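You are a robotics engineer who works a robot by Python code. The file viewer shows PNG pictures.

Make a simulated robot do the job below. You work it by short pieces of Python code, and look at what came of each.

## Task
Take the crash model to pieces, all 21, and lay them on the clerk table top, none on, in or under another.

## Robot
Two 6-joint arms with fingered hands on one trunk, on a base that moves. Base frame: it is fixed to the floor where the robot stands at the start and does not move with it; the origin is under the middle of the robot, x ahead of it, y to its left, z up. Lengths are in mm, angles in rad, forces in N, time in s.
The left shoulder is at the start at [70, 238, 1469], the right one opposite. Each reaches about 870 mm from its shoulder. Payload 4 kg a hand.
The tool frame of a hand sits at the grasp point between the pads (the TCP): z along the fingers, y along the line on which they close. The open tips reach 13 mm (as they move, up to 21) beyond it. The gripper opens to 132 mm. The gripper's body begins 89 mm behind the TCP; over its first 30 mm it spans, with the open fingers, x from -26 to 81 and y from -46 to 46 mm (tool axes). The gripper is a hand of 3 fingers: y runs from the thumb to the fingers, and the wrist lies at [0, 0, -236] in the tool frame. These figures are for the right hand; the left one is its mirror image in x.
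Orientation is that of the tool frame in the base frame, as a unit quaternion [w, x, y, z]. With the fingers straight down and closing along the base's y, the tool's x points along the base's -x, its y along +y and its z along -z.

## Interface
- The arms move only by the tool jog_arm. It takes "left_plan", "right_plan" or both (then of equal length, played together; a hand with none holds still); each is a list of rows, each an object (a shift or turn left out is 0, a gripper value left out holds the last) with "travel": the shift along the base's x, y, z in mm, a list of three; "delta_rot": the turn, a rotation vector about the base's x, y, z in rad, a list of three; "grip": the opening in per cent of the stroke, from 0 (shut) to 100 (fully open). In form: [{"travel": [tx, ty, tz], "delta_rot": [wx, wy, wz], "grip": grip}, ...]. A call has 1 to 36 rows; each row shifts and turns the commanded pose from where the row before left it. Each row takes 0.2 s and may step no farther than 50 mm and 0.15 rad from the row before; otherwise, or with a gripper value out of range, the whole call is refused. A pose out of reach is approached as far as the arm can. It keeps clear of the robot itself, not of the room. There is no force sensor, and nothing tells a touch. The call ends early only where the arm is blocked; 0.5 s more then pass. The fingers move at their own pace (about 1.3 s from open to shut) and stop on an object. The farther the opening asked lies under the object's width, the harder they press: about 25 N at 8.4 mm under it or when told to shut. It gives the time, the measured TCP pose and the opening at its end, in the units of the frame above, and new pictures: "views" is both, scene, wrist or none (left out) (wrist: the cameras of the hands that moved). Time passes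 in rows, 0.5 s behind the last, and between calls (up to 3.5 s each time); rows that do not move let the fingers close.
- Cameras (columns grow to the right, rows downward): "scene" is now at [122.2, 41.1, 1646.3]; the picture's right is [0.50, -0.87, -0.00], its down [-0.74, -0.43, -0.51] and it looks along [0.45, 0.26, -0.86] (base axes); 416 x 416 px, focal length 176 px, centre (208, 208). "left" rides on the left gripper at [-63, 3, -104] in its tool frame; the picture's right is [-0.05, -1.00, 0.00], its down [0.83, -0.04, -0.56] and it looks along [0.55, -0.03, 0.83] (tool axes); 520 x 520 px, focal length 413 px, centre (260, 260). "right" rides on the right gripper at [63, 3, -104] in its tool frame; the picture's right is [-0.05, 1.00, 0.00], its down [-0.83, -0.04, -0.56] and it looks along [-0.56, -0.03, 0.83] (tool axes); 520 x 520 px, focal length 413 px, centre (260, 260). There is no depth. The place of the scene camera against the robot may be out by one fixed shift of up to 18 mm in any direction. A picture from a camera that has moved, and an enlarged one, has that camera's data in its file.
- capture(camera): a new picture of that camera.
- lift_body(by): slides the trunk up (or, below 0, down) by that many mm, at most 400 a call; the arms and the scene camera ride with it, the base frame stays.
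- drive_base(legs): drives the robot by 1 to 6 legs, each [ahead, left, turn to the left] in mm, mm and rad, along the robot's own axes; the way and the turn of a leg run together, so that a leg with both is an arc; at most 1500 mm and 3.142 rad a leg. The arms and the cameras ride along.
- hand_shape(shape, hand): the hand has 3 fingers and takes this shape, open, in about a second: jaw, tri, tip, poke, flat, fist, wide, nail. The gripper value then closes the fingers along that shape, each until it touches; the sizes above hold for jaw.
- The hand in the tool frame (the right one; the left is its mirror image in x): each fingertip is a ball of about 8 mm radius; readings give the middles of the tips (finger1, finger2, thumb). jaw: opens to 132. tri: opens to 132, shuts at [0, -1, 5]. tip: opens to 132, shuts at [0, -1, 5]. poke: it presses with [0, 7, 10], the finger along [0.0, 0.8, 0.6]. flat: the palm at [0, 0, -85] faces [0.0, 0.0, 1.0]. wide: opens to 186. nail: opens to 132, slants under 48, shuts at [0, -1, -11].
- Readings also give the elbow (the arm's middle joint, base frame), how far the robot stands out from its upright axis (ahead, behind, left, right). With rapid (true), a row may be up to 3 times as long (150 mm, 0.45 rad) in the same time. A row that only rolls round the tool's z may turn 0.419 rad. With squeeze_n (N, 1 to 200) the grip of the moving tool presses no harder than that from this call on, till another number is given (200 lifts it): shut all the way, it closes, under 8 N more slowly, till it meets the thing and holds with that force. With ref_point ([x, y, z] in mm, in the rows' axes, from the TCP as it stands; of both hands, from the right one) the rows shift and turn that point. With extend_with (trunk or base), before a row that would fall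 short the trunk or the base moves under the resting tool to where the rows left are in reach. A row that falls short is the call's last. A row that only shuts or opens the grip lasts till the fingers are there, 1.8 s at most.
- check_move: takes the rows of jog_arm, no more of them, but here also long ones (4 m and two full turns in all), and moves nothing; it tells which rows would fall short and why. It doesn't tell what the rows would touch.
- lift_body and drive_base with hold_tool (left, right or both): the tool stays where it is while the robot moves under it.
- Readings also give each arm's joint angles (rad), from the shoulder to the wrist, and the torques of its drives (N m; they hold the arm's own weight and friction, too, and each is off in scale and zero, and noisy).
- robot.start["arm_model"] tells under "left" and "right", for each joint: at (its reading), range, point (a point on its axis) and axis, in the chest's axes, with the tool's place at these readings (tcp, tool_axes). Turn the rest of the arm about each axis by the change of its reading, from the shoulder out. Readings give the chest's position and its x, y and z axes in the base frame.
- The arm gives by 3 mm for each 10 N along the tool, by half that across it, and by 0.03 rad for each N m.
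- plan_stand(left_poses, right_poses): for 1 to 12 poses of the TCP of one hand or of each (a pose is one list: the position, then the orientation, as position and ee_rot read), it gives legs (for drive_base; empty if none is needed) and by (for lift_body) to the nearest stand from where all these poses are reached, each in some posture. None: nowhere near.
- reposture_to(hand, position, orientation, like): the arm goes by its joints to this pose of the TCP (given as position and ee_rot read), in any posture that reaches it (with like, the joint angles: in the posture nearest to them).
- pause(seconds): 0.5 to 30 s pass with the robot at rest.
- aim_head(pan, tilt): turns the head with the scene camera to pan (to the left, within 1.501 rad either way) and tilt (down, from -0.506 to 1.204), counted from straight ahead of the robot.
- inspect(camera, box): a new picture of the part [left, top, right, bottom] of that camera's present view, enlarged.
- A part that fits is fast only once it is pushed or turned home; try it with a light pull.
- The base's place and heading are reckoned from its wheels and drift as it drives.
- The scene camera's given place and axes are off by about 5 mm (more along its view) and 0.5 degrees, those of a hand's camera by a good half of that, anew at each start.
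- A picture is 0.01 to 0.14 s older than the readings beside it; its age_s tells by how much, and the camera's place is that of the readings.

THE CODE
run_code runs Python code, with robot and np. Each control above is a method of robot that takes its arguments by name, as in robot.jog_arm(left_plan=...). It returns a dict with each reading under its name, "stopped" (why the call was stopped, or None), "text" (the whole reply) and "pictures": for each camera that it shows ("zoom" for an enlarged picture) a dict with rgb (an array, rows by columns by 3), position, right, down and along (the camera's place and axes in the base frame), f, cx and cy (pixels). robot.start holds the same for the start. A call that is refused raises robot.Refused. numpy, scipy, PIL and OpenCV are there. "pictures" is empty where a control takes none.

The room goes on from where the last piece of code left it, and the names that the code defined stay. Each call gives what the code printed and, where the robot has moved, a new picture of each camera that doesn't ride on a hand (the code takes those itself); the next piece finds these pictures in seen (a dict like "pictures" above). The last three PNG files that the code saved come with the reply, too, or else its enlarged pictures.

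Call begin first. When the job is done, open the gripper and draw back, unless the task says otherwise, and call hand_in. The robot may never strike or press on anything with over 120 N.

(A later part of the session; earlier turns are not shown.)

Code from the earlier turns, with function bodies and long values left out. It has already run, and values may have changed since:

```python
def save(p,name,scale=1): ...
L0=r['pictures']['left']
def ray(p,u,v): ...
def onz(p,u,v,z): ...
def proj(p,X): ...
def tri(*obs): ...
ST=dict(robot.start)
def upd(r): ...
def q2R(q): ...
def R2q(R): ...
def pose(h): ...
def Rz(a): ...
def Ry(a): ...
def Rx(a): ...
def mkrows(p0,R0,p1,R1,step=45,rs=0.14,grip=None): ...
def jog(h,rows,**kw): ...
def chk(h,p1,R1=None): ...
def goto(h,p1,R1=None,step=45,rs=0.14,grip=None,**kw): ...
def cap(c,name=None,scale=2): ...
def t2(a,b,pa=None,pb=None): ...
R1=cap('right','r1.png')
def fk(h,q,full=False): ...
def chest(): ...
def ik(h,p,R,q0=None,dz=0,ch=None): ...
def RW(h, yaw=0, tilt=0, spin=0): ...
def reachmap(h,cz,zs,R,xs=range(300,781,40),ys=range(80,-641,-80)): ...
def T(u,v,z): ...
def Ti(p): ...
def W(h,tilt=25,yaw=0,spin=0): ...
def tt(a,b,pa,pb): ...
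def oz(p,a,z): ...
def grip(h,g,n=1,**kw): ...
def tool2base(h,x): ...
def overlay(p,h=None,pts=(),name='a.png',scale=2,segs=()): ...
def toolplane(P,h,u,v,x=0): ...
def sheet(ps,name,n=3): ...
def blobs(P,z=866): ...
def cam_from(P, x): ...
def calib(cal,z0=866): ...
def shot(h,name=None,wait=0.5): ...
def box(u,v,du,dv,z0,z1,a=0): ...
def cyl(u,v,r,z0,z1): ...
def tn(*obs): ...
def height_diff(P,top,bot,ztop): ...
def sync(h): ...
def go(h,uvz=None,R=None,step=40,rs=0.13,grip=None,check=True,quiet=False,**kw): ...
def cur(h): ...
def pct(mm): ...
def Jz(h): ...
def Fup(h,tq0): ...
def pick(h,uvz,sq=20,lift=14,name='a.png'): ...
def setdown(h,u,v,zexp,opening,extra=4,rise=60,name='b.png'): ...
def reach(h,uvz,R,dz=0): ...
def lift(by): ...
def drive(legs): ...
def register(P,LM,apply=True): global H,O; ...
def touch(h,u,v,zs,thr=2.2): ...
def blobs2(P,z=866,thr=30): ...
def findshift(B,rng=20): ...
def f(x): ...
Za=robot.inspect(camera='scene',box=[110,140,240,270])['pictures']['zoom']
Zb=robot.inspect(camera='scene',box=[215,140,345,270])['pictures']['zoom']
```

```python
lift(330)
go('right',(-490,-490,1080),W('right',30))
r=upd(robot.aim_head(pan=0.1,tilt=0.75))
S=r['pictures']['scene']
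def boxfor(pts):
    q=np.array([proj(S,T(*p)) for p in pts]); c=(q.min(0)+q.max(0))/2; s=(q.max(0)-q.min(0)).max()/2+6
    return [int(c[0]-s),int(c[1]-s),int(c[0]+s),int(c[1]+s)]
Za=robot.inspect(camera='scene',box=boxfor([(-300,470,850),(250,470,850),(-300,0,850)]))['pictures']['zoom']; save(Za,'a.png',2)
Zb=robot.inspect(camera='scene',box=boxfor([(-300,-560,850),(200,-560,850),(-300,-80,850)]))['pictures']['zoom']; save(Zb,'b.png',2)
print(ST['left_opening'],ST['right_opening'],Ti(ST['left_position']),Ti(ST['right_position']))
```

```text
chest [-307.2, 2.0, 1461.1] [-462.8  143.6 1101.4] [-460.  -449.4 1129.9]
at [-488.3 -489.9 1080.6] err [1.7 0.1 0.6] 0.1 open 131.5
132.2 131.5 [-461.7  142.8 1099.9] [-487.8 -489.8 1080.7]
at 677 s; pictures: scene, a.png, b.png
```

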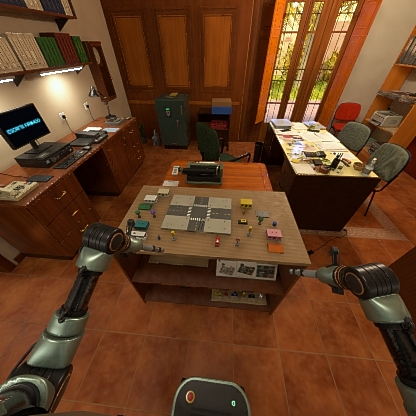

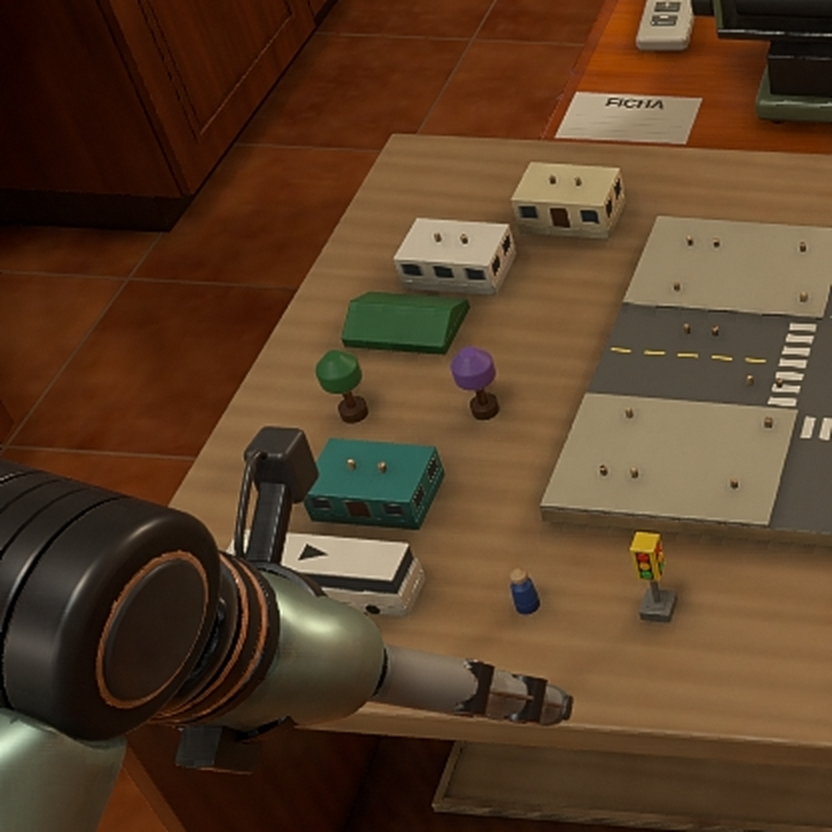

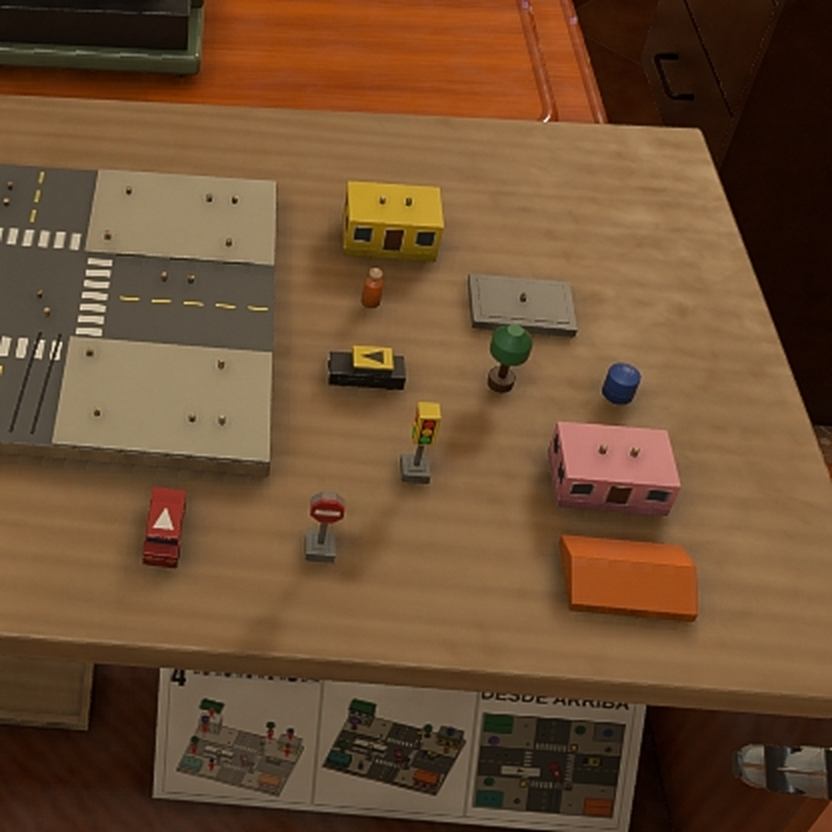

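Request:
hand_in()

```text
Handed in.
```

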